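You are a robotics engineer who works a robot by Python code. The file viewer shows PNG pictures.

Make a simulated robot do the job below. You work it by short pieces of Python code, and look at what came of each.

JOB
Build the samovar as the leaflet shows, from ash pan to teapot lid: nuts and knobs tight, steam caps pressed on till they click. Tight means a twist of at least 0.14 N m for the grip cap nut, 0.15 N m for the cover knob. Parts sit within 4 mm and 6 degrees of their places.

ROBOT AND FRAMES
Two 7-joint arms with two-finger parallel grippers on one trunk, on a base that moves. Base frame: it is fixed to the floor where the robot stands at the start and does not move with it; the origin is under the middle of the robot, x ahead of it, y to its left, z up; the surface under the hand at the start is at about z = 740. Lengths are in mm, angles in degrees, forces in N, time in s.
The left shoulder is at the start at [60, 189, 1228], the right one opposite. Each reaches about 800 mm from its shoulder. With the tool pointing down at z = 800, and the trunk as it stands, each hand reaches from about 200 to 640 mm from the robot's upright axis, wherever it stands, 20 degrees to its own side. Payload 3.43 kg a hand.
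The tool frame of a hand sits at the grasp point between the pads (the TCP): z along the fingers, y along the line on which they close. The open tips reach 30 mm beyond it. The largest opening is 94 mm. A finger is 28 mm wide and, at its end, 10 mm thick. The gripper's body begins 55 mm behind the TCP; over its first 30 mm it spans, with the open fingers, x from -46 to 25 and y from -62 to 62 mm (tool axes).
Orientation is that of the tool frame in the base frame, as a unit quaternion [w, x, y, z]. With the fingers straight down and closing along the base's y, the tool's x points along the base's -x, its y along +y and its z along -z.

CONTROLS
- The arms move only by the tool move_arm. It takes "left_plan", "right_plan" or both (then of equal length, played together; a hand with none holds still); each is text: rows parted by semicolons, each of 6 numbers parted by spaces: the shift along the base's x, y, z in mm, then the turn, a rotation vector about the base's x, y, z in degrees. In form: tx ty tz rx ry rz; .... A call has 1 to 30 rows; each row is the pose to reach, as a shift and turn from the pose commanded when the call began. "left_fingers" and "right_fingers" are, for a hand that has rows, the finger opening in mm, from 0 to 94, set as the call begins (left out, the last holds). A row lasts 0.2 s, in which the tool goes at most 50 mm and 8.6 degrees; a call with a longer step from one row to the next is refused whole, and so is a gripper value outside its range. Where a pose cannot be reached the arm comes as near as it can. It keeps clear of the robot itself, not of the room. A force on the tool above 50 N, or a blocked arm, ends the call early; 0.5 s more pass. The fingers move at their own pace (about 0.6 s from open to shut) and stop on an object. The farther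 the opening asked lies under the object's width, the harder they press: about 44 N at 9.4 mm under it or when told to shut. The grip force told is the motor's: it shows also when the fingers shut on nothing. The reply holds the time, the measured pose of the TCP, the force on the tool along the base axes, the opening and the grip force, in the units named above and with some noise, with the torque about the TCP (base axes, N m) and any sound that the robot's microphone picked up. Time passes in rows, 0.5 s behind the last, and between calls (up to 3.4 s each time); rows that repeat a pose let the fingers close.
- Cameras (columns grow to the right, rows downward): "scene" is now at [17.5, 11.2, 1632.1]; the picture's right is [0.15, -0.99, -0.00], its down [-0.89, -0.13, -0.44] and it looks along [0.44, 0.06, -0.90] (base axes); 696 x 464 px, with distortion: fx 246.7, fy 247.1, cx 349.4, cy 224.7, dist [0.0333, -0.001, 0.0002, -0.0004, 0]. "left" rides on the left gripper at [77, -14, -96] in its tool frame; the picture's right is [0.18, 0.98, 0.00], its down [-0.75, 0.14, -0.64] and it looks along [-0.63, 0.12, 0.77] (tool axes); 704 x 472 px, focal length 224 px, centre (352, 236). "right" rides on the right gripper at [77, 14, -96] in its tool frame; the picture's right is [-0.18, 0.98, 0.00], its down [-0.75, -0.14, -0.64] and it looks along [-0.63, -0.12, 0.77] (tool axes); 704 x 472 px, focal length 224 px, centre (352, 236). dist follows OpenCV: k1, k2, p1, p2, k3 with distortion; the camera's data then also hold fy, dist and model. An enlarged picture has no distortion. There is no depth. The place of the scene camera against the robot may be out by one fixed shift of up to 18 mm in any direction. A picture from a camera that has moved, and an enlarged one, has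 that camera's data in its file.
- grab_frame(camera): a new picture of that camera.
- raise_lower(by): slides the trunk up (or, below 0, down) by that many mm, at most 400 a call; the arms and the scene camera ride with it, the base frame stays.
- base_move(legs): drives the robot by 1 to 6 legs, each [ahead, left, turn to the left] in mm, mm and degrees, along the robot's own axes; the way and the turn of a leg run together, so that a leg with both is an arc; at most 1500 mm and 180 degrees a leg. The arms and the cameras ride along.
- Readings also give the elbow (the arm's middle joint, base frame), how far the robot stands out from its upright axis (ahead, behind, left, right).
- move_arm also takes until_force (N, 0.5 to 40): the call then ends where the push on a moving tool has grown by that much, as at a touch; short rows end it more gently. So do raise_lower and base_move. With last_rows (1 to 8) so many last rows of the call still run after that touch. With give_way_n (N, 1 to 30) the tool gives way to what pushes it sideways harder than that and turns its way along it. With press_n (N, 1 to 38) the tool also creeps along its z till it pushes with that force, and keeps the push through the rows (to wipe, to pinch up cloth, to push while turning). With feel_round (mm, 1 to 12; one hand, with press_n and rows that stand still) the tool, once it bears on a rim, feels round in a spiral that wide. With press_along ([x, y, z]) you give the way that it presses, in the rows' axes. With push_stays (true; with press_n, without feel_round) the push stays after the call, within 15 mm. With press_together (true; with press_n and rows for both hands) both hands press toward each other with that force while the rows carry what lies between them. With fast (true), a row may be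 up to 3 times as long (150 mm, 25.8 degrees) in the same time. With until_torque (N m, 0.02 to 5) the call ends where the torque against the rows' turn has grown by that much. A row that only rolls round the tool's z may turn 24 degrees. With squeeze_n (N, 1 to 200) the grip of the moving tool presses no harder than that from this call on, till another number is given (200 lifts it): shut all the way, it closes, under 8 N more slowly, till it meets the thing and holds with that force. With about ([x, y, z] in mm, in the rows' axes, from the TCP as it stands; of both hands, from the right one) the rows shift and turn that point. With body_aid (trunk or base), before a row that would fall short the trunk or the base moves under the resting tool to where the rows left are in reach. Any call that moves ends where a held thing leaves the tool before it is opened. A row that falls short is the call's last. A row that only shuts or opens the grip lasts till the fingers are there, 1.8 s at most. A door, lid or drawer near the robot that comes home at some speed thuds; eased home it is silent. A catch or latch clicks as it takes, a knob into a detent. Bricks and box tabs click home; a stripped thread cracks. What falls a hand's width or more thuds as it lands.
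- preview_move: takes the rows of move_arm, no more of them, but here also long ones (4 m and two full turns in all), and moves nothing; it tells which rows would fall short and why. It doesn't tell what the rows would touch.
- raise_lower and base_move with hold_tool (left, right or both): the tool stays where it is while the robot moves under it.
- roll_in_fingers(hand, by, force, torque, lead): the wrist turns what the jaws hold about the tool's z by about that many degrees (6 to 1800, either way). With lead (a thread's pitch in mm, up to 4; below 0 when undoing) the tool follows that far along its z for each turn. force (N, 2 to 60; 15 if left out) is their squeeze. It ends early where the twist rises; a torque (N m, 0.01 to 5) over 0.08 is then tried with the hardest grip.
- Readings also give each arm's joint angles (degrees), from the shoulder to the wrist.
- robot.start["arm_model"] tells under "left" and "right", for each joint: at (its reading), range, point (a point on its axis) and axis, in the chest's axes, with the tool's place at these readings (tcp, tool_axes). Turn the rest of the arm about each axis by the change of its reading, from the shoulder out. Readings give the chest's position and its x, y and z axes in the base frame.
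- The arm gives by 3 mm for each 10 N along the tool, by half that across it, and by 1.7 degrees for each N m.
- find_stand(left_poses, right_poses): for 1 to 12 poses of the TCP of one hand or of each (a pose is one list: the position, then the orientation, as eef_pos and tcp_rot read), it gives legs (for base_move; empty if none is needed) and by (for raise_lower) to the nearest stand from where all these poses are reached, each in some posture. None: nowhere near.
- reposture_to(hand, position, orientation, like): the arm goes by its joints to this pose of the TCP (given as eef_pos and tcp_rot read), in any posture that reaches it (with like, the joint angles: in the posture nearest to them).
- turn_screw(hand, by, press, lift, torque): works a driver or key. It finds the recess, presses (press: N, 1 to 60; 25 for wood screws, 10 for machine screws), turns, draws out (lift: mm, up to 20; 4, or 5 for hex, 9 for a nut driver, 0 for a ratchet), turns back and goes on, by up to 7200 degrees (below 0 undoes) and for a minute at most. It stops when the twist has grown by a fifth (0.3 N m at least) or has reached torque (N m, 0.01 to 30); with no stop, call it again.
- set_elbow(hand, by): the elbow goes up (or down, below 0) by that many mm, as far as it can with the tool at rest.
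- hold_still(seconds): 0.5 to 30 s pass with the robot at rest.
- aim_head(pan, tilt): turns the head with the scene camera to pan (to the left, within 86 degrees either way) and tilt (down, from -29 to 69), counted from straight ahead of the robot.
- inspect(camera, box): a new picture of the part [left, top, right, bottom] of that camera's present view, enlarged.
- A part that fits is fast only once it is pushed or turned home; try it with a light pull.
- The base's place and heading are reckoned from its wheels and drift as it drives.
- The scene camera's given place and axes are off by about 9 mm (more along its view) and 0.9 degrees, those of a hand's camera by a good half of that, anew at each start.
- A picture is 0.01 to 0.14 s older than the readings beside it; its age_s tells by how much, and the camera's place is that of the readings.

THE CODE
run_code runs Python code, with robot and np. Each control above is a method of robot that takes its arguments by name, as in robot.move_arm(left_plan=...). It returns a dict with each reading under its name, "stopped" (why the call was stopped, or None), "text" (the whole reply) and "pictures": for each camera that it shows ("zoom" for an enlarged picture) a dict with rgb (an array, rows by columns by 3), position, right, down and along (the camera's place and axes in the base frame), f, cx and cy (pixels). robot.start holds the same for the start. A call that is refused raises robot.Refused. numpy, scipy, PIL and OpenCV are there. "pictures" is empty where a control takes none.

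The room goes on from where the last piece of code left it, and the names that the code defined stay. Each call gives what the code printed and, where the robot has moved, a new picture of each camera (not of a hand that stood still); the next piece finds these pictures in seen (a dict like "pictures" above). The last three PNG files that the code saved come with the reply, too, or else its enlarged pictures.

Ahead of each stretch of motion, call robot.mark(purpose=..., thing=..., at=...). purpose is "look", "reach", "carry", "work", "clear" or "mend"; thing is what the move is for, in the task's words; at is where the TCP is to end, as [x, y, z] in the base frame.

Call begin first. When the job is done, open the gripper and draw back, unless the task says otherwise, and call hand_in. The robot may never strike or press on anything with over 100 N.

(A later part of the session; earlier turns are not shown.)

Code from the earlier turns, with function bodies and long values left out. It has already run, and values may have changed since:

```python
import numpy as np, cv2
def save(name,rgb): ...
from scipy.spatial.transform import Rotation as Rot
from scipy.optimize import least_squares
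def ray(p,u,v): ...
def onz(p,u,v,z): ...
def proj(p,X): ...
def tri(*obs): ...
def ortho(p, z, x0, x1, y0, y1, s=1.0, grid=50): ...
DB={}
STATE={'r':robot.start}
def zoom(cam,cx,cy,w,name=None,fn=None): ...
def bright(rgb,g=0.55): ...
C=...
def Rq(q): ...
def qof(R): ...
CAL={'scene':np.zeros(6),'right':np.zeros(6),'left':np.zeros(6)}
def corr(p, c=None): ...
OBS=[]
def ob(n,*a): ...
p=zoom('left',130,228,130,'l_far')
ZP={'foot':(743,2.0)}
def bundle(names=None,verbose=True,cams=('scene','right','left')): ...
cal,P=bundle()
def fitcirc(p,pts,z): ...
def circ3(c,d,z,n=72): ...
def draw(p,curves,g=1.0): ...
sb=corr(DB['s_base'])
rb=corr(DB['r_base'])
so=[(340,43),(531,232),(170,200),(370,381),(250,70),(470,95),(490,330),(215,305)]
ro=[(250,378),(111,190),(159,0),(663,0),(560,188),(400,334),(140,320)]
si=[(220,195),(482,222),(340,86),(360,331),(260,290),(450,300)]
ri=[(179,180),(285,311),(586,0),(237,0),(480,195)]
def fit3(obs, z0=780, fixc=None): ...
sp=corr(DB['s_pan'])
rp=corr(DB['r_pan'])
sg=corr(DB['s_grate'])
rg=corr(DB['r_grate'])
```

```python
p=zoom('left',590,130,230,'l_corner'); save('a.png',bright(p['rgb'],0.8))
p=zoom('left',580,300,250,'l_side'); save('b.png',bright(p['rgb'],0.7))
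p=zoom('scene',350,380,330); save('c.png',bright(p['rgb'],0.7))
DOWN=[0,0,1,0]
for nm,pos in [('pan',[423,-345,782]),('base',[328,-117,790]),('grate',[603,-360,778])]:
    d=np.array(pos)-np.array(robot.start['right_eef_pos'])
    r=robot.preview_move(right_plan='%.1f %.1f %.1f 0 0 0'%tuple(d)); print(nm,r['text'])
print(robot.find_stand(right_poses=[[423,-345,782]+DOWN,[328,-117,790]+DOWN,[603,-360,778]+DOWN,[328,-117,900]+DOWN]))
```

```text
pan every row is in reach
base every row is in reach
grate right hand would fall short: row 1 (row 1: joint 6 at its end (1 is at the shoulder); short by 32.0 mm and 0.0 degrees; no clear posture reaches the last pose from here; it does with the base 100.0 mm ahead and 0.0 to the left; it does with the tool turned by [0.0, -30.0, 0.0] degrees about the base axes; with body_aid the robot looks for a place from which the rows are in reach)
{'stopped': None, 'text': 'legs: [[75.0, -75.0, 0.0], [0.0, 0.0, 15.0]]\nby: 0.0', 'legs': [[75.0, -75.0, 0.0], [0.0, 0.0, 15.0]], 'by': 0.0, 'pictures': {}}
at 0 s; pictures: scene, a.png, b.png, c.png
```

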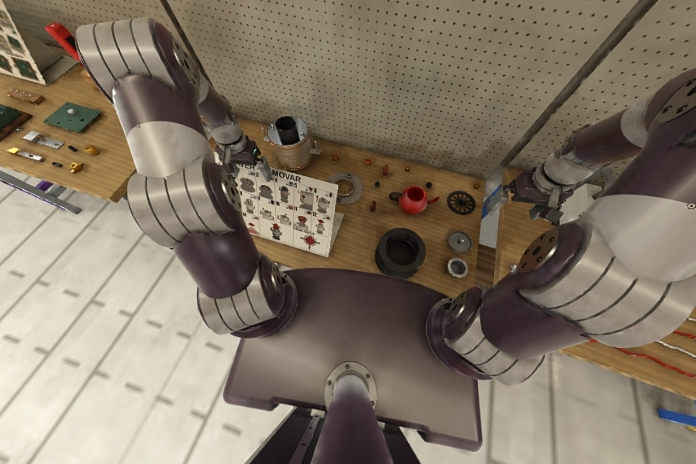

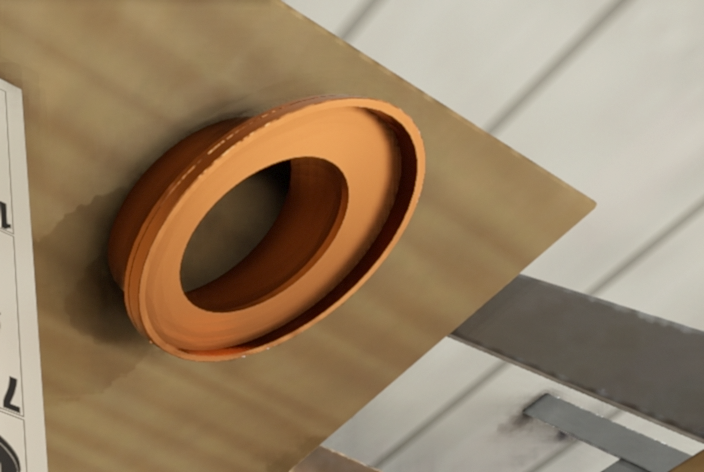

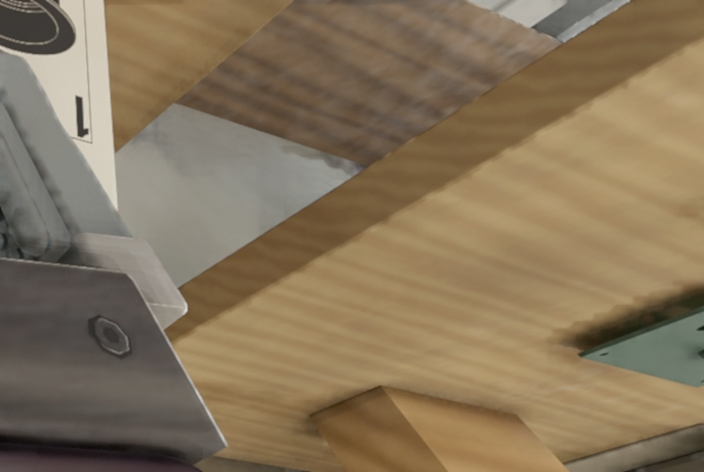

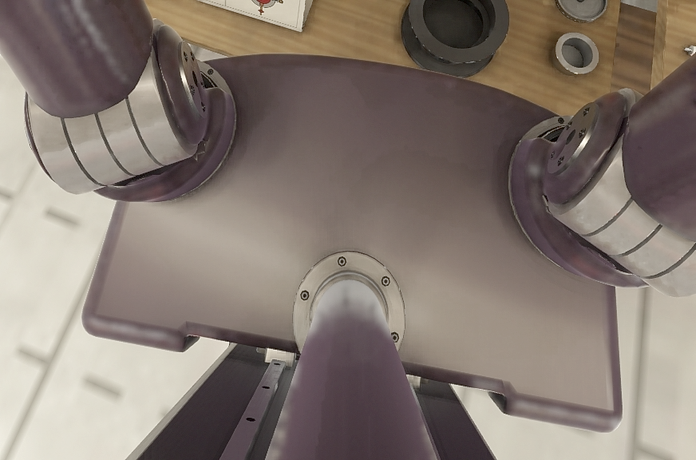

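```python
from scipy.spatial.transform import Slerp
R0=Rq([0,0,1,0])
def Rz(a): return Rot.from_euler('z',a,degrees=True)
def Ry(a): return Rot.from_euler('y',a,degrees=True)
def Rx(a): return Rot.from_euler('x',a,degrees=True)
def down(yaw=0,tilt=0): return Rz(yaw)*Ry(-tilt)*R0   # tilt>0: fingers point ahead
def pose(h,r=None):
    r=r or STATE['r']; return np.array(r[h+'_eef_pos'],float),Rq(r[h+'_tcp_rot'])
def yawof(R): 
    x=-R.as_matrix()[:,0]; y=R.as_matrix()[:,1]; return np.degrees(np.arctan2(-y[0],y[1]))
def show(r,hs=('left','right')):
    print('t',r.get('clock'),'stopped:',r.get('stopped'),'| robot',r.get('robot x, y, heading'),'chest z',r['chest position'][2])
    for h in hs:
        p,R=pose(h,r); z=R.as_matrix()[:,2]
        print(h,p.round(1),'yaw %.1f'%yawof(R),'z',z.round(3),'F',r[h+'_contact_force'],'T',r[h+'_wrist_torque'],'open',r[h+'_opening'],'grip',r[h+'_gripper_force'],'q',r[h+'_joint angles'])
    std=set(robot.start.keys())
    ex={k:v for k,v in r.items() if k not in std}
    if ex: print('extra',ex)
    lines=[l for l in r['text'].split('\n') if not any(l.startswith(k) for k in std)]
    if lines: print('\n'.join(lines))
def upd(r,hs=('left','right'),quiet=False):
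    if 'left_eef_pos' in r: STATE['r']=r
    if not quiet: show(r,hs)
    return r
def path(p0,Ra,wps,v=42,w=7.5,rnd=35,n=None,ease=True):
    # wps: list of (pos,Rot|None); returns per-row poses along a rounded path
    P=[np.array(p0,float)];Rs=[Ra]
    for wp in wps:
        P.append(np.array(wp[0],float)); Rs.append(wp[1] if len(wp)>1 and wp[1] is not None else Rs[-1])
    seg=[max(np.linalg.norm(P[i+1]-P[i])/v,np.degrees((Rs[i+1]*Rs[i].inv()).magnitude())/w,1e-3) for i in range(len(P)-1)]
    T=np.r_[0,np.cumsum(seg)]; P=np.array(P); sl=Slerp(T,Rot.concatenate(Rs))
    def lin(t): return np.array([np.interp(t,T,P[:,k]) for k in range(3)])
    def pos(t):
        for i in range(1,len(T)-1):
            la=np.linalg.norm(P[i]-P[i-1]); lb=np.linalg.norm(P[i+1]-P[i])
            if la<1e-6 or lb<1e-6: continue
            a=min(rnd/la,0.5)*seg[i-1]; b=min(rnd/lb,0.5)*seg[i]
            if T[i]-a<t<T[i]+b:
                s=(t-(T[i]-a))/(a+b); return (1-s)**2*lin(T[i]-a)+2*s*(1-s)*P[i]+s*s*lin(T[i]+b)
        return lin(t)
    need=int(np.ceil(T[-1]+(1.5 if ease else 0)))
    if n is None: n=max(need,1)
    sp=np.ones(n)
    if ease and n>=4: sp[0]=0.5; sp[-1]=0.3; sp[-2]=0.7
    elif ease and n>=2: sp[-1]=0.5
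    ts=np.cumsum(sp)/sp.sum()*T[-1]; ts[-1]=T[-1]
    return [(pos(t),sl(min(t,T[-1]))) for t in ts]
def rows(p0,Ra,ps): return '; '.join(' '.join('%.2f'%x for x in np.r_[p-p0,np.degrees((R*Ra.inv()).as_rotvec())]) for p,R in ps)
def go(h,wps,fingers=None,v=42,w=7.5,rnd=35,hold=0,pre=0,ease=True,check=True,quiet=False,**kw):
    p0,Ra=pose(h); ps=[(p0,Ra)]*pre+path(p0,Ra,wps,v,w,rnd,ease=ease); ps+= [ps[-1]]*hold
    a={h+'_plan':rows(p0,Ra,ps)}
    assert len(ps)<=30,len(ps)
    if check:
        t=robot.preview_move(**a)['text']
        if 'every row is in reach' not in t: raise RuntimeError(t)
    if fingers is not None: a[h+'_fingers']=fingers
    return upd(robot.move_arm(**a,**kw),(h,),quiet)
def go2(wl,wr,fl=None,fr=None,v=42,w=7.5,rnd=35,check=True,**kw):
    pl,Rl=pose('left'); pr,Rr=pose('right')
    n=max(len(path(pl,Rl,wl,v,w,rnd)),len(path(pr,Rr,wr,v,w,rnd)))
    a={'left_plan':rows(pl,Rl,path(pl,Rl,wl,v,w,rnd,n)),'right_plan':rows(pr,Rr,path(pr,Rr,wr,v,w,rnd,n))}
    if check:
        t=robot.preview_move(**a)['text']
        if 'every row is in reach' not in t: raise RuntimeError(t)
    if fl is not None: a['left_fingers']=fl
    if fr is not None: a['right_fingers']=fr
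    return upd(robot.move_arm(**a,**kw))
def grip(h,f,n=1,**kw):
    return upd(robot.move_arm(**{h+'_plan':'; '.join(['0 0 0 0 0 0']*n),h+'_fingers':f},**kw),(h,))
def full(cam,name=None,fn=None):
    p=dict(robot.grab_frame(camera=cam)['pictures'][cam]); p['cam']=cam; p['read']=STATE['r']
    if name: DB[name]=p
    if fn: save(fn,p['rgb'])
    return p
def zat(cam,X,w,name=None,fn=None,g=0.8):
    uv=proj(corr(full(cam)),X)[0]
    p=zoom(cam,uv[0],uv[1],w,name)
    if fn: save(fn,bright(p['rgb'],g))
    return p
robot.mark(purpose='reach',thing='ash pan',at=[423,-345,780])
r=go('right',[([423,-345,850],down(0))],fingers=36)
zat('right',[423,-345,760],170,'r1_pan','a.png')
zat('right',[603,-360,760],118,'r1_grate','b.png')
zat('right',[640,-10,760],160,'r1_cover','c.png')
```

```text
t 2.6 stopped: None | robot [2.7, -1.2, -0.0] chest z 1228.1
right [ 422.6 -347.2  851.4] yaw -0.0 z [ 0.    -0.002 -1.   ] F [-0.3, 0.1, 0.0] T [0.03, 0.02, -0.02] open 35.8 grip 0.0 q [23.5, 55.2, 25.2, 85.2, -0.3, 14.4, -23.2]
extra {"right joints allow a turn about the tool's z of": [190.0, -150.0]}
right joints allow a turn about the tool's z of: [190.0, -150.0]
at 3 s; pictures: scene, right, a.png, b.png, c.png
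```

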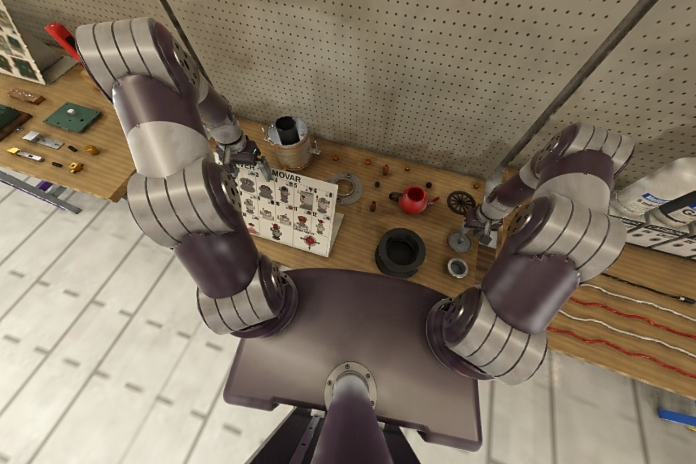

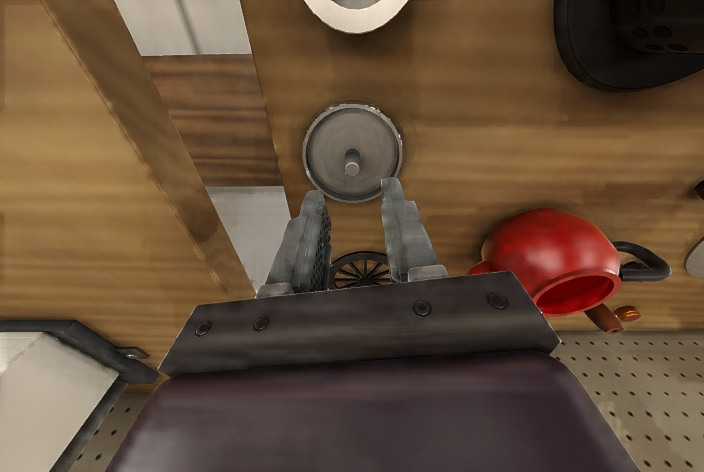

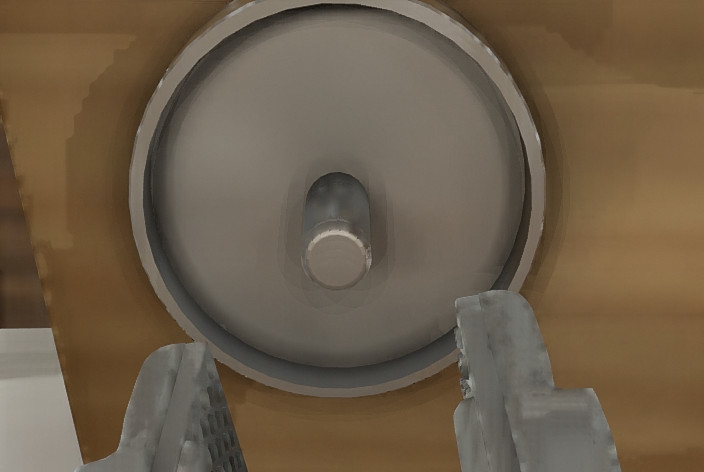

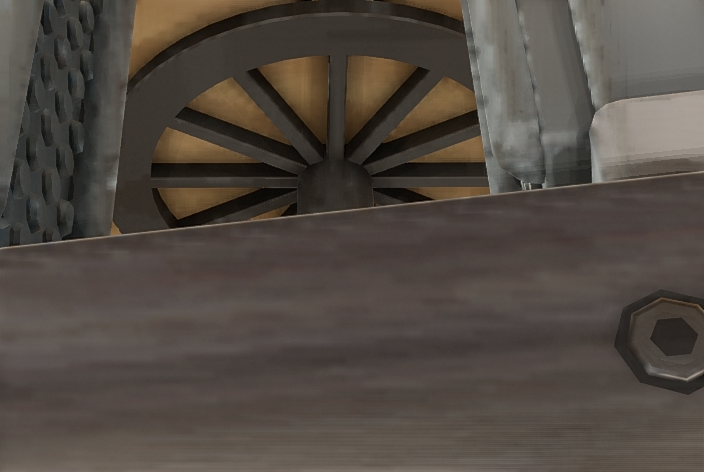

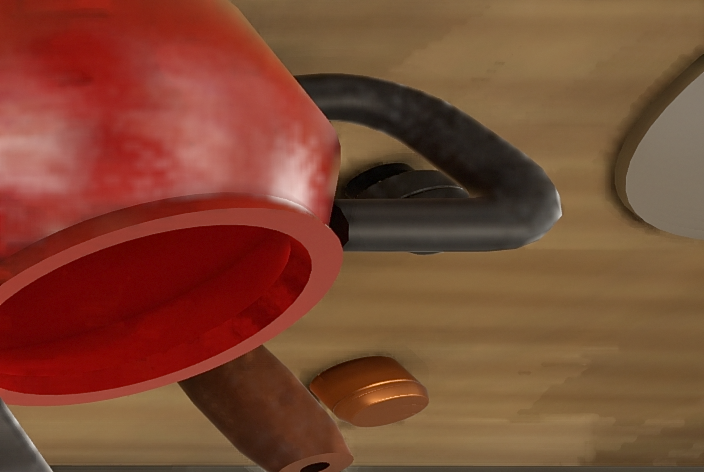

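```python
ob('panpost','r1_pan',(337,262)); ob('capR','r1_cover',(383,409))
cal,P=bundle(); CAL.update(cal)
p=corr(DB['r1_pan'])
print('pan rim',fit3([(corr(DB['r_pan']),[(347,90),(490,240),(347,395),(204,240),(245,135),(448,350)]),(p,[(130,200),(545,200),(345,397),(225,362),(165,62),(500,62)])]))
def t2w(h,X,r=None):
    p,R=pose(h,r); return p+R.apply(X)
def w2t(h,X,r=None):
    p,R=pose(h,r); return R.inv().apply(np.array(X)-p)
o=STATE['r']['right_opening']/2
cur=[]
for s in (-1,1):
    cur.append(t2w('right',[[x,s*o,30] for x in np.linspace(-14,14,15)]))
    cur.append(t2w('right',[[14,s*o,z] for z in np.linspace(-30,30,31)]))
    cur.append(t2w('right',[[14,s*y,30] for y in np.linspace(o,o+10,6)]))
p=corr(zoom('right',352,225,170,'r1_fing'))
save('a.png',draw(p,cur,0.8))
```

```text
scene [-2.48  3.56  1.22 -0.55 -0.1  -0.17]
right [ 0.18  1.77 -0.71 -0.29 -0.74 -0.23]
left [ 0.01 -1.14  0.04  0.12  0.    0.11]
capL [756.9 188.1 754.1]
capR [756.2  40.4 754. ]
foot [477.4 104.9 742.7]
gratepost [ 603.2 -364.9  766.7]
gripF [702.2 -40.2 796.5]
gripN [516.4  -6.7 795.9]
holeR [591.5  63.4 743.1]
knobL [635.4 -13.2 762.8]
knobR [ 665.6 -229.5  761. ]
nozF [665.6 115.4 752.7]
nozN [538.9 137.7 752.9]
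nutR [ 694.2 -430.8  753. ]
panpost [ 422.3 -349.2  774.6]
spout [ 565.3 -249.7  813.2]
rms 0.21983361122816653
pan rim (array([ 421.2, -349. ,  756.6,   87.6]), 1.68)
at 3 s; pictures: a.png
```

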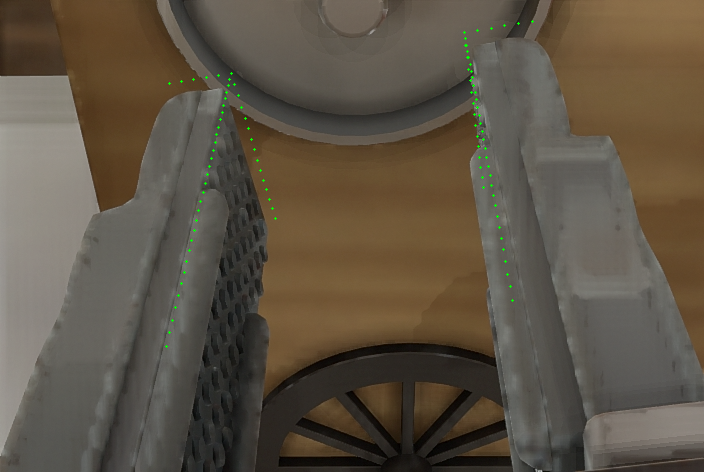

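```python
for n in ['r_pan','r1_pan','r1_fing']:
    p=DB[n]; pp,R=pose('right',p['read']); print(n,w2t('right',p['position'],p['read']).round(2),R.inv().apply(p['along']).round(4),R.inv().apply(p['right']).round(4),p['position'])
p=DB['l_far']; pp,R=pose('left',p['read']); print(w2t('left',p['position'],p['read']).round(2),R.inv().apply(p['along']).round(4))
g=robot.grab_frame(camera='right'); print(g.keys(), g['text'], g['pictures']['right']['position'])
print(STATE['r']['text'])
```

```text
r_pan [ 77.   14.8 -97.7] [-0.6309 -0.1182  0.7667] [-1.837e-01  9.830e-01  5.000e-04] [ 302.1 -336.8 1182.2]
r1_pan [ 77.3   14.7  -97.53] [-0.6305 -0.1185  0.7671] [-1.843e-01  9.829e-01  2.000e-04] [ 345.3 -332.3  948.9]
r1_fing [ 77.3   14.7  -97.53] [-0.6305 -0.1185  0.7671] [-1.843e-01  9.829e-01  2.000e-04] [ 345.3 -332.3  948.9]
[ 74.19 -14.2  -96.75] [-0.6327  0.118   0.7653]
dict_keys(['stopped', 'text', 'taken', 'pictures']) taken [ 345.3 -332.3  948.9]
clock: 2.6
left_eef_pos: [431.5, 381.5, 1024.7]
left_tcp_rot: [-0.001, 0.0, 1.0, 0.0]
left_contact_force: [0.4, 0.7, -1.2]
left_wrist_torque: [0.02, 0.0, 0.0]
left_opening: 94.0
left_gripper_force: 0.0
left_joint angles: [27.4, 33.4, 18.2, 93.2, 0.0, 35.2, -27.4]
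left_elbow: [266.3, 295.7, 1433.0]
right_eef_pos: [422.6, -347.2, 851.4]
right_tcp_rot: [0.0, 0.0, 1.0, -0.001]
right_contact_force: [-0.3, 0.1, 0.0]
right_wrist_torque: [0.03, 0.02, -0.02]
right_opening: 35.8
right_gripper_force: 0.0
right_joint angles: [23.5, 55.2, 25.2, 85.2, -0.3, 14.4, -23.2]
right_elbow: [328.2, -307.0, 1312.8]
right joints allow a turn about the tool's z of: [190.0, -150.0]
trunk travel left (down, up): [-800.0, 190.0]
robot x, y, heading: [2.7, -1.2, -0.0]
stands out: [487.0, 230.0, 443.0, 394.0]
chest position: [2.0, -0.3, 1228.1]
chest axes: [[1.0, 0.0, -0.002], [0.0, 1.0, 0.0], [0.002, 0.0, 1.0]]
head pan, tilt: [8.4, 63.8]
at 3 s; pictures: none, as the robot has not moved
```

```python
r=go('right',[([422.3,-349.0,782],down(0))])
r=grip('right',0,n=1)
zoom('right',352,215,200,'r2_pan','a.png')
```

```text
t 3.9 stopped: None | robot [2.7, -1.2, -0.0] chest z 1228.1
right [ 420.2 -348.1  783.5] yaw -0.0 z [-0.002  0.    -1.   ] F [-0.2, 0.4, 0.9] T [-0.03, 0.0, -0.04] open 35.8 grip 0.0 q [24.0, 67.5, 25.1, 75.6, -0.3, 11.9, -23.7]
extra {"right joints allow a turn about the tool's z of": [190.0, -140.0]}
right joints allow a turn about the tool's z of: [190.0, -140.0]
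t 4.4 stopped: None | robot [2.7, -1.2, -0.0] chest z 1228.1
right [ 420.  -348.3  783.4] yaw 0.0 z [-0.002 -0.002 -1.   ] F [-0.2, 0.2, -0.4] T [-0.03, 0.02, -0.04] open 12.6 grip 44.1 q [24.0, 67.5, 25.1, 75.6, -0.5, 12.0, -23.4]
extra {'left_mean force': [0.11, -0.19, -0.79], 'right_mean force': [0.3, -0.26, -0.03], "right joints allow a turn about the tool's z of": [190.0, -140.0]}
left_mean force: [0.11, -0.19, -0.79]
right_mean force: [0.3, -0.26, -0.03]
right joints allow a turn about the tool's z of: [190.0, -140.0]
at 4 s; pictures: scene, right, a.png
```

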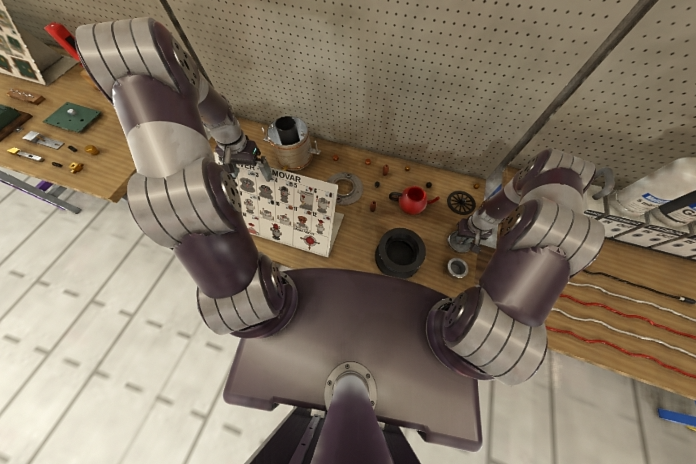

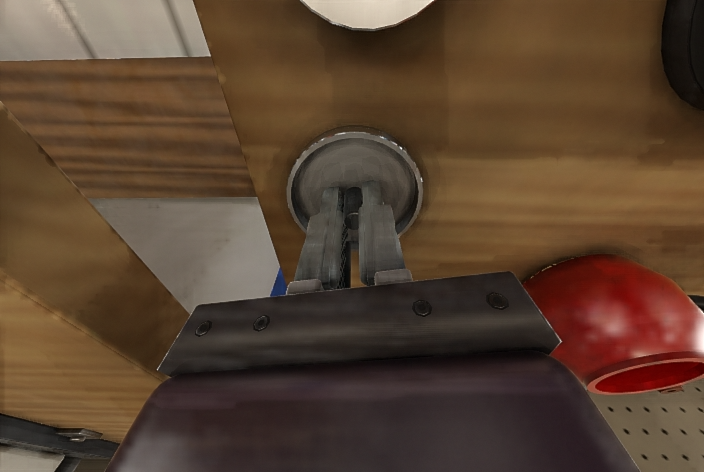

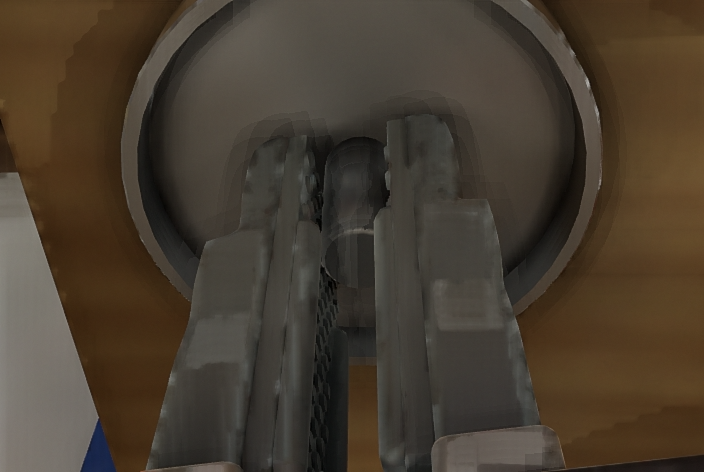

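```python
sb=corr(DB['s_base']); rb=corr(DB['r_base'])
print('top in',fit3([(sb,si),(rb,ri)]))
robot.mark(purpose='carry',thing='ash pan',at=[326,-121,792])
r=go('right',[([415,-335,895],down(0)),([326,-121,895],down(0))],rnd=60)
zoom('right',352,165,260,'r3_base','a.png')
```

```text
top in (array([ 328. , -121.8,  832.1,  115.4]), 1.04)
t 6.9 stopped: None | robot [2.7, -1.2, -0.0] chest z 1226.9
right [ 328.8 -121.8  890.2] yaw -0.1 z [-0.004  0.004 -1.   ] F [0.2, 0.4, -0.1] T [-0.01, 0.01, -0.04] open 12.6 grip 44.4 q [-13.8, 27.8, 50.5, 100.7, 17.7, 0.9, -3.9]
extra {"right joints allow a turn about the tool's z of": [320.0, -350.0]}
right joints allow a turn about the tool's z of: [320.0, -350.0]
at 7 s; pictures: scene, right, a.png
```

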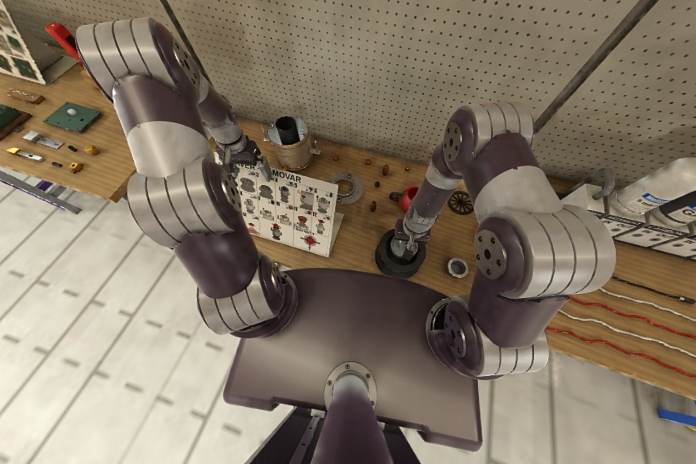

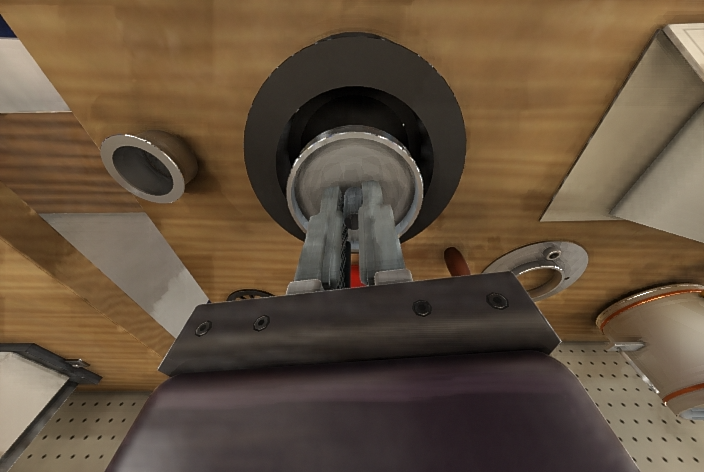

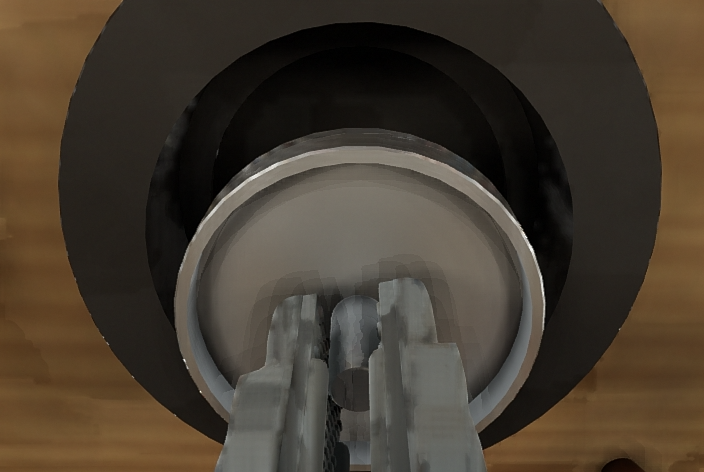

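```python
p=corr(DB['r3_base'])
ri3=[(146,230),(360,22),(574,225),(200,88),(520,88),(158,305),(562,295)]
ro3=[(59,190),(661,185),(119,0),(604,0),(222,442),(485,446),(100,357),(620,330)]
print('in',fit3([(rb,ri),(p,ri3)],830),'out',fit3([(rb,ro),(p,ro3)],830))
for z in (828,832): print(z,fitcirc(p,ri3,z),fitcirc(p,ro3,z))
print('ledge',[fitcirc(p,[(360,44),(215,170),(504,165),(260,88),(460,88)],z) for z in (790,795)])
pr=[(176,300),(545,300),(360,146),(230,198),(490,195),(200,395),(515,400)]
for z in (860,863,866): print(z,fitcirc(p,pr,z))
zoom('right',620,150,170,'r3_leaf','a.png')
zoom('right',620,320,170,'r3_body','b.png')
zoom('right',530,262,130,'r3_cover','c.png')
p=zoom('right',150,168,150,'r3_strainer')
```

```text
in (array([ 327.3, -122.4,  833.5,  115.4]), 1.16) out (array([ 327.1, -122.8,  833.9,  159.4]), 3.75)
828 (array([ 330.1, -122.8]), np.float64(120.3), np.float64(0.61)) (array([ 329.1, -123.7]), np.float64(165.3), np.float64(3.77))
832 (array([ 328.2, -122.5]), np.float64(117.3), np.float64(0.59)) (array([ 327.2, -123.3]), np.float64(161.2), np.float64(3.68))
ledge [(array([ 328. , -122.2]), np.float64(96.0), np.float64(0.54)), (array([ 326.1, -121.8]), np.float64(93.6), np.float64(0.52))]
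860 (array([ 333.3, -123.1]), np.float64(91.0), np.float64(0.52))
863 (array([ 331.5, -122.7]), np.float64(88.9), np.float64(0.51))
866 (array([ 329.6, -122.4]), np.float64(86.8), np.float64(0.5))
at 7 s; pictures: a.png, b.png, c.png
```

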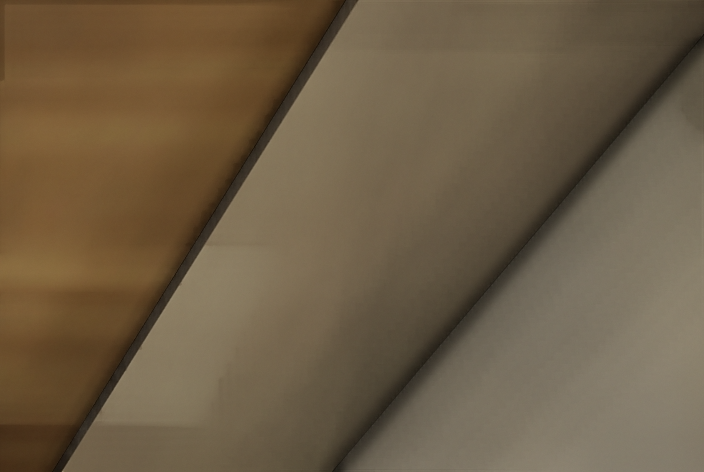

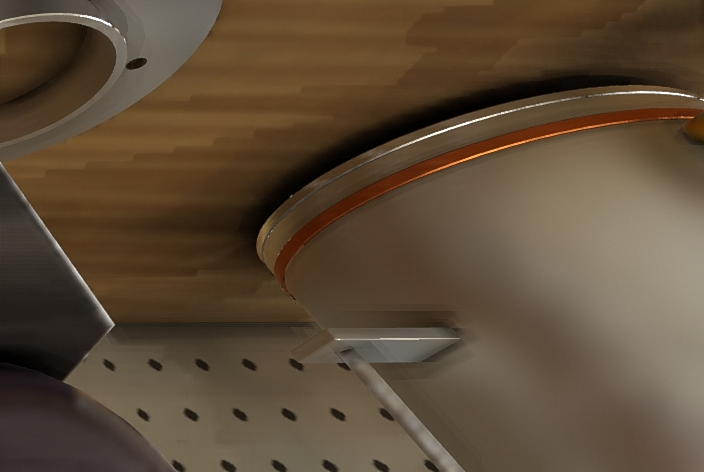

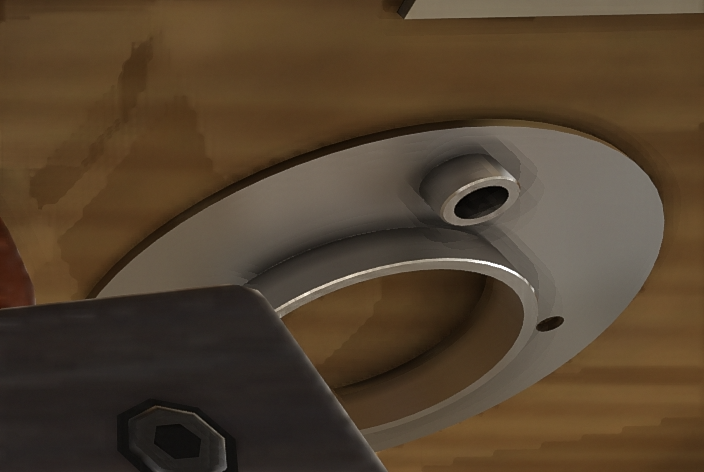

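```python
ob('foot','r3_cover',(405,19)); ob('nozN','r3_cover',(483,202)); ob('holeL','r3_cover',(550,323.5),'r_cover',(528,272),'r3_body',(136,64))
cal,P=bundle(); CAL.update(cal)
r=go('right',[([325.8,-121.7,845],down(0))])
r=go('right',[([325.8,-121.9,780],down(0))],v=12,until_force=4,ease=False)
```

```text
scene [-1.74  3.42  2.28 -0.53 -0.12 -0.09]
right [ 0.28  1.49 -0.29 -0.28 -0.78 -0.15]
left [-0.05 -1.13 -0.06  0.11 -0.01  0.11]
capL [757.4 187.3 754. ]
capR [756.7  39.8 753.7]
foot [477.9 104.4 742.9]
gratepost [ 603.1 -365.1  766.2]
gripF [702.5 -40.8 796.4]
gripN [516.7  -7.1 796. ]
holeL [614.6 188.6 742.9]
holeR [591.9  62.8 743.2]
knobL [635.7 -13.8 762.8]
knobR [ 665.5 -229.8  760.7]
nozF [666.1 114.8 752.7]
nozN [539.5 137.  753.2]
nutR [ 694.2 -431.2  752.3]
panpost [ 422.3 -349.1  774.4]
spout [ 565.3 -249.9  813. ]
rms 0.2251444207718099
t 8.0 stopped: None | robot [2.7, -1.2, -0.0] chest z 1226.9
right [ 325.7 -120.3  847.6] yaw 0.1 z [ 0.004  0.002 -1.   ] F [0.2, -0.1, -1.4] T [0.0, 0.0, -0.01] open 12.6 grip 44.0 q [-14.2, 28.4, 65.4, 85.3, 19.5, 0.5, -5.3]
extra {"right joints allow a turn about the tool's z of": [320.0, -350.0]}
right joints allow a turn about the tool's z of: [320.0, -350.0]
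t 11.1 stopped: stopped in row 6 (right hand): the force on the tool changed by as much as was asked; the commanded pose now lies on the row's line, as far along as the tool got | robot [2.7, -1.2, -0.0] chest z 1226.8
right [ 325.8 -121.8  791. ] yaw -0.0 z [ 0.004 -0.006 -1.   ] F [0.4, -0.1, -0.7] T [0.0, 0.04, 0.03] open 12.6 grip 44.6 q [-14.4, 39.2, 69.0, 72.4, 19.2, -1.0, -4.8]
extra {"right joints allow a turn about the tool's z of": [320.0, -350.0], 'stopped in row 6 (right hand)': "the force on the tool changed by as much as was asked; the commanded pose now lies on the row's line, as far along as the tool got"}
right joints allow a turn about the tool's z of: [320.0, -350.0]
at 11 s; pictures: scene, right
```

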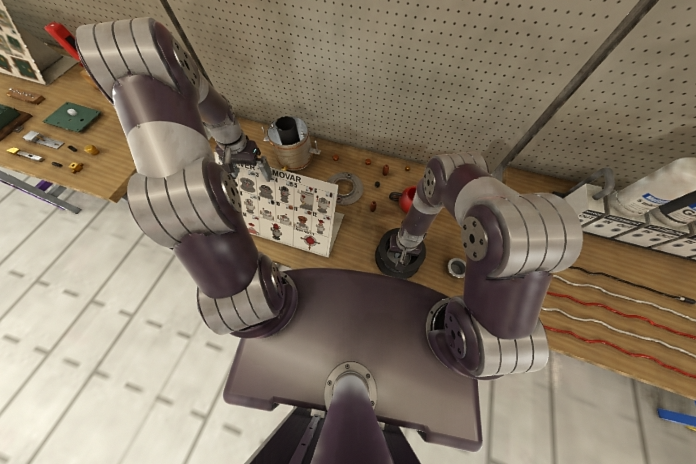

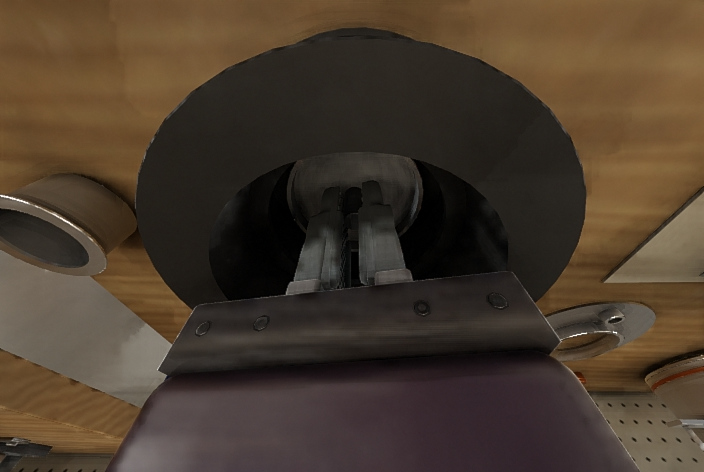

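```python
import time
def pv(h,pos,R=None):
    p0,Ra=pose(h); R=Ra if R is None else R
    return robot.preview_move(**{h+'_plan':rows(p0,Ra,[(np.array(pos,float),R)])})['text']
for z in (830,900):
  for x,y in [(260,-122),(230,-122),(200,-122),(230,-60),(200,-60),(230,0),(200,-189),(180,-250)]:
    print(z,x,y,pv('right',[x,y,z])[:170])
zoom('scene',292,140,80,'s_body','a.png')
zoom('scene',400,165,200,'s_wall','b.png')
```

```text
830 260 -122 every row is in reach
830 230 -122 every row is in reach
830 200 -122 every row is in reach
830 230 -60 every row is in reach
830 200 -60 every row is in reach
830 230 0 every row is in reach
830 200 -189 every row is in reach
830 180 -250 right hand would fall short: row 1 (row 1: the arm would meet the robot's body; short by 20.0 mm and 0.0 degrees; the last pose is in reach with the trunk moved by 50.0 m
900 260 -122 every row is in reach
900 230 -122 every row is in reach
900 200 -122 every row is in reach
900 230 -60 every row is in reach
900 200 -60 every row is in reach
900 230 0 every row is in reach
900 200 -189 every row is in reach
900 180 -250 right hand would fall short: row 1 (row 1: the arm would meet the robot's body; short by 29.0 mm and 0.0 degrees; the last pose is in reach with the trunk moved by 100.0
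at 11 s; pictures: scene, a.png, b.png
```

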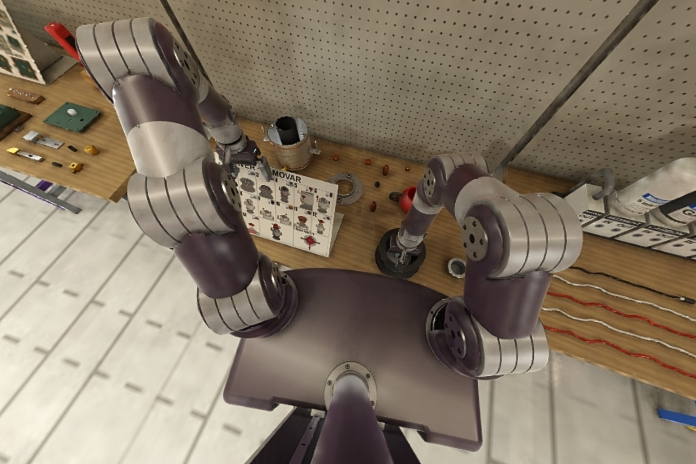

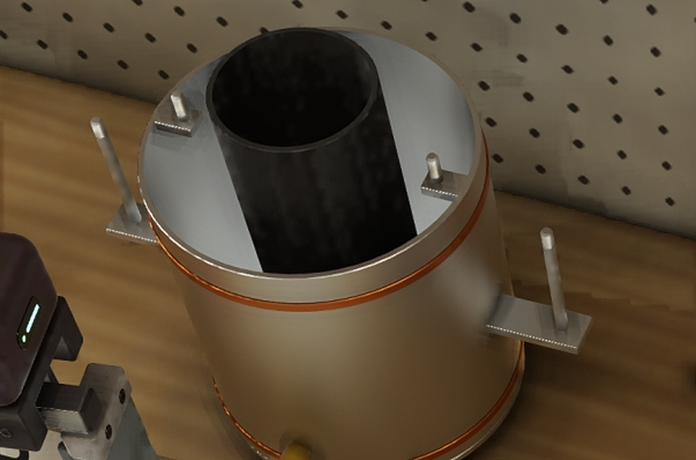

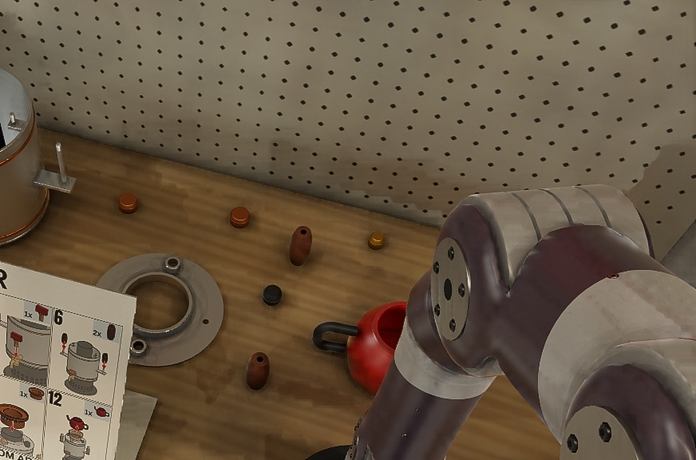

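```python
s=corr(DB['s_body']); w=corr(DB['s_wall'])
for u,v in [(40,130),(170,162),(300,193),(440,226)]: print('wall',onz(w,u,v,741).round(1))
print('wall r', onz(corr(DB['r_caps']),250,418,741).round(1), onz(corr(DB['r_caps']),690,418,741).round(1),onz(corr(DB['r3_body']),120,323,741).round(1), onz(corr(DB['s_grate']),650,73,741).round(1))
print('nutL',onz(w,377,237,753).round(1), onz(corr(DB['l_far']),73,244,753).round(1))
rim=[(138,165),(483,140),(300,278),(200,255),(420,248),(380,35),(200,70)]
ch=[(206,95),(377,85),(285,152),(295,28),(225,50),(350,132)]
for z in (880,900,920,940): print(z,fitcirc(s,rim,z),fitcirc(s,ch,z))
rb3=corr(DB['r3_body'])
print('pinR base',tri((s,560,327),(rb3,347,352)))
print('bottom',[fitcirc(rb3,[(258,243),(290,197),(400,138),(520,100),(620,86),(700,95)],z) for z in (750,755,760)])
sc=corr(DB['s_cover']); rc=corr(DB['r_cover'])
print('cover',fit3([(sc,[(443,295),(280,163),(132,238),(400,200),(400,400),(280,440)]),(rc,[(109,370),(210,453),(646,130),(530,46),(250,150),(480,343)])],743))
AM=robot.start['arm_model']
def fk(h,q):
    m=AM[h]; R=np.eye(3); t=np.zeros(3); pts=[]
    for i in range(7):
        a=np.array(m['axis'][i]); a/=np.linalg.norm(a); p=np.array(m['point'][i])
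        pts.append(R@p+t)
        Ri=Rot.from_rotvec(a*np.radians(q[i]-m['at'][i])).as_matrix()
        t=R@(p-Ri@p)+t; R=R@Ri
    return R@np.array(m['tcp'])+t, R@np.array(m['tool_axes']).T, np.array(pts)
def ik(h,pos,Rt,stand,zc=1228,q0=None):
    B=Rz(stand[2]); pl=B.inv().apply(np.array(pos,float)-[stand[0],stand[1],zc]); Rl=(B.inv()*Rt).as_matrix()
    lo,hi=np.array(AM[h]['range']).T; lo=lo+1.5; hi=hi-1.5
    sg=1 if h=='left' else -1
    if q0 is None:
        a=np.degrees(np.arctan2(pl[1]-sg*189,pl[0]-58))*sg
        q0=np.array([a,50,20,80,0,30,0.]); 
        y=yawof(Rot.from_matrix(Rl)); q0[6]=((y-a*sg)*sg+180)%360-180
    q0=np.clip(q0,lo+.1,hi-.1)
    def res(q):
        p,R,_=fk(h,q); return np.r_[p-pl,300*Rot.from_matrix(R@Rl.T).as_rotvec(),0.01*(q[4]),0.005*(q[2]-20)]
    s=least_squares(res,q0,bounds=(lo,hi))
    return s.x.round(0),round(float(np.linalg.norm(s.fun[:6])),1)
print(fk('right',STATE['r']['right_joint angles'])[0]+STATE['r']['chest position'],pose('right')[0])
for d in (520,540,550,560):
    print(d,[ik('right',[58+d,-189,772],down(0),(0,0,0),zc)[1] for zc in (1228,1180,1140,1100)])
```

```text
wall [870.1 331.5 741. ]
wall [839.2 144.6 741. ]
wall [811.4 -34.5 741. ]
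wall [ 783.2 -219.3  741. ]
wall r [833.9  89.1 741. ] [869.6 286.8 741. ] [864.9 275.5 741. ] [ 736.8 -475.1  741. ]
nutL [ 743.3 -137.   753. ] [ 744.1 -140.6  753. ]
880 (array([752.3, 377.4]), np.float64(162.9), np.float64(2.07)) (array([790.4, 398.7]), np.float64(84.3), np.float64(1.71))
900 (array([732.7, 367.7]), np.float64(158.5), np.float64(2.01)) (array([769.7, 388.4]), np.float64(82.1), np.float64(1.67))
920 (array([713., 358.]), np.float64(154.2), np.float64(1.96)) (array([749. , 378.1]), np.float64(79.8), np.float64(1.62))
940 (array([693.3, 348.3]), np.float64(149.8), np.float64(1.9)) (array([728.3, 367.8]), np.float64(77.5), np.float64(1.58))
pinR base (array([717.58469977, 256.53822278, 817.65128005]), [1.1, 1.1])
bottom [(array([732.8, 366.8]), np.float64(159.1), np.float64(0.5)), (array([722.8, 356.9]), np.float64(155.8), np.float64(0.49)), (array([712.8, 346.9]), np.float64(152.5), np.float64(0.48))]
cover (array([603.8, 125.1, 740.5, 166.5]), 4.23)
[ 327.14744781 -120.34280882  792.36053987] [ 325.8 -121.8  791. ]
520 [0.0, 0.0, 0.0, 0.0]
540 [2.4, 0.0, 0.0, 0.0]
550 [9.8, 0.0, 0.0, 0.0]
560 [17.4, 6.0, 1.4, 0.5]
at 11 s; pictures: none, as the robot has not moved
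```

```python
def show(r,hs=('left','right')):
    print('t',r.get('clock'),'stopped:',r.get('stopped'),'| robot',r.get('robot x, y, heading'),'chest z',r['chest position'][2])
    for h in hs:
        p,R=pose(h,r); z=R.as_matrix()[:,2]
        print(h,p.round(1),'yaw %.1f'%yawof(R),'z',z.round(3),'F',r[h+'_contact_force'],'T',r[h+'_wrist_torque'],'open',r[h+'_opening'],'grip',r[h+'_gripper_force'],'q',r[h+'_joint angles'])
    std=set(robot.start.keys())
    lines=[l for l in r['text'].split('\n') if not any(l.startswith(k) for k in std) and not (l.startswith(('left','right')) and not l.startswith(hs))]
    if lines: print('   '+' | '.join(lines))
robot.mark(purpose='clear',thing='ash pan',at=[328,-124,895])
r=go('right',[([328,-124,895],down(0))],fingers=36,pre=1)
zoom('right',352,150,260,'r4_base','a.png')
robot.mark(purpose='reach',thing='grate',at=[603,-365,778])
r=go2([([555,400,1085],down(0))],[([440,-325,895],down(-19))],fr=44)
```

```text
t 13.3 stopped: None | robot [2.7, -1.2, -0.0] chest z 1226.9
right [ 324.5 -123.3  894.8] yaw -0.0 z [ 0.     0.002 -1.   ] F [-0.4, -0.3, 0.5] T [0.01, 0.01, 0.0] open 36.6 grip 0.1 q [-13.7, 26.4, 51.1, 102.1, 17.7, 0.3, -4.0]
   right joints allow a turn about the tool's z of: [320.0, -350.0]
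Traceback (most recent call last):
  File "code22", line 14, in <module>
    r=go2([([555,400,1085],down(0))],[([440,-325,895],down(-19))],fr=44)
  File "code13", line 65, in go2
    if 'every row is in reach' not in t: raise RuntimeError(t)
                                         ^^^^^^^^^^^^^^^^^^^^^
RuntimeError: left hand would fall short: row 6, 7, 8 (row 6: joint 6 at its end (1 is at the shoulder); short by 7.0 mm and 0.0 degrees; the last pose is in reach with the trunk moved by 100.0 mm; with body_aid the robot looks for a place from which the rows are in reach)
at 13 s; pictures: scene, right, a.png
```

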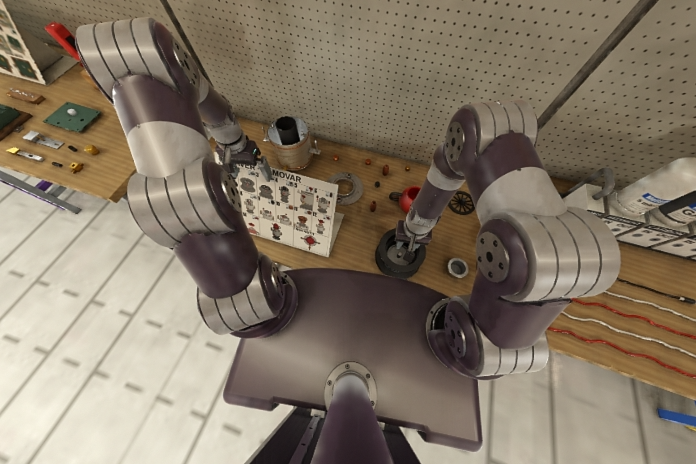

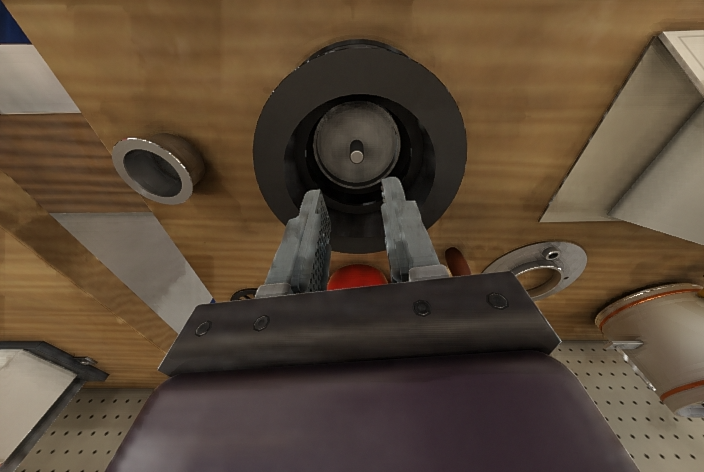

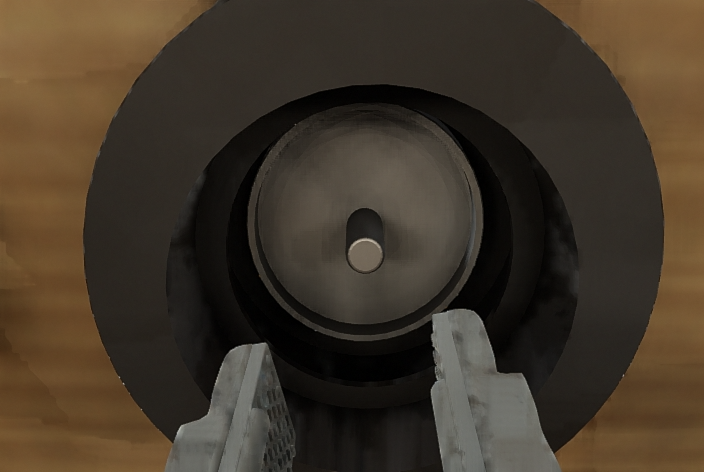

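```python
p=corr(DB['r4_base'])
print('post',onz(p,365.5,255.5,782).round(1),'rim',fitcirc(p,[(248,220),(484,220),(366,103),(366,342)],764.5))
print('bore',fitcirc(p,[(166,285),(579,270),(370,85),(230,142),(510,135),(195,390),(550,380)],833))
print('ledge in',fitcirc(p,[(228,245),(513,240),(370,385)],791), 'ledge out',fitcirc(p,[(196,250),(545,250),(370,409)],791))
r=go2([([545,385,1065],down(0))],[([440,-325,895],down(-19))],fr=44)
```

```text
post [ 327.4 -122.2  782. ] rim (array([ 327.3, -122. ]), np.float64(86.9), np.float64(0.11))
bore (array([ 328.1, -121.4]), np.float64(116.2), np.float64(0.59))
ledge in (array([ 327.5, -120.8]), np.float64(95.3), np.float64(0.0)) ledge out (array([ 328., -121.]), np.float64(116.7), np.float64(0.0))
t 16.3 stopped: None | robot [2.7, -1.2, -0.0] chest z 1232.1
left [ 538.5  383.9 1065.7] yaw 0.0 z [ 0.002  0.002 -1.   ] F [-0.3, -0.3, -0.2] T [0.0, -0.03, -0.02] open 94.0 grip 0.2 q [22.3, 47.7, 9.8, 66.6, 0.0, 55.6, -22.3]
right [ 441.  -325.8  896.9] yaw -19.1 z [ 0.001  0.004 -1.   ] F [0.3, -0.4, 0.2] T [0.0, 0.0, 0.03] open 44.4 grip 0.1 q [20.1, 52.8, 17.0, 92.5, 0.8, 17.6, -1.8]
   left hand out of reach, approached as far as the arm can: row 8 (row 8: joint 6 at its end (1 is at the shoulder); short by 7.0 mm and 0.0 degrees) | left joints allow a turn about the tool's z of: [150.0, -190.0] | right joints allow a turn about the tool's z of: [170.0, -170.0]
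at 16 s; pictures: scene, right, left
```

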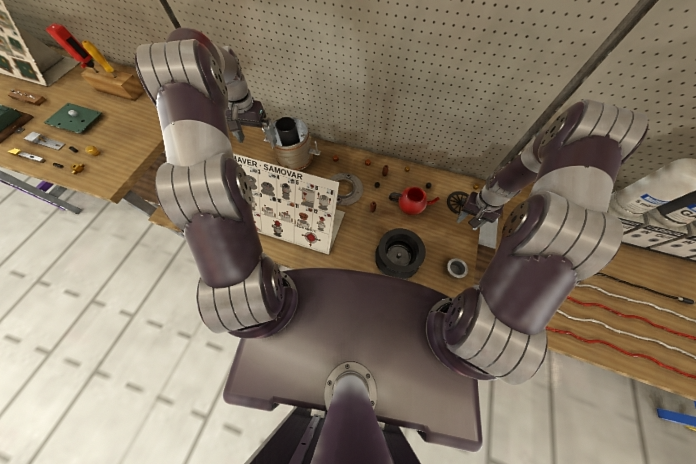

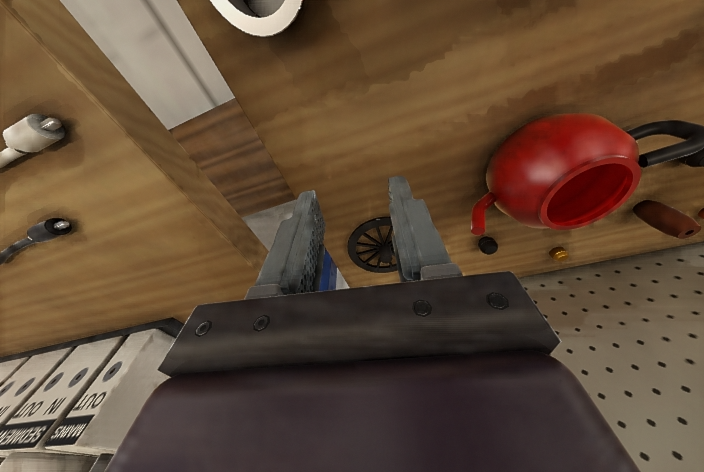

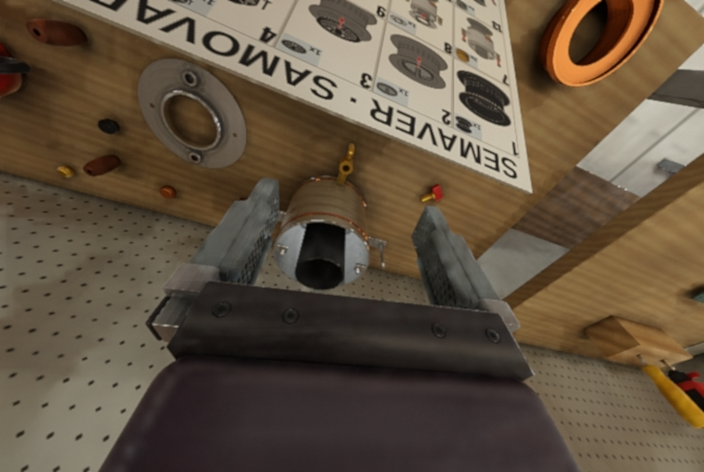

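```python
zoom('left',432,195,70,'l1_key','a.png')
zoom('left',345,168,90,'l1_tap','b.png')
zoom('left',328,235,170,'l1_body','c.png')
```

```text
at 16 s; pictures: a.png, b.png, c.png
```

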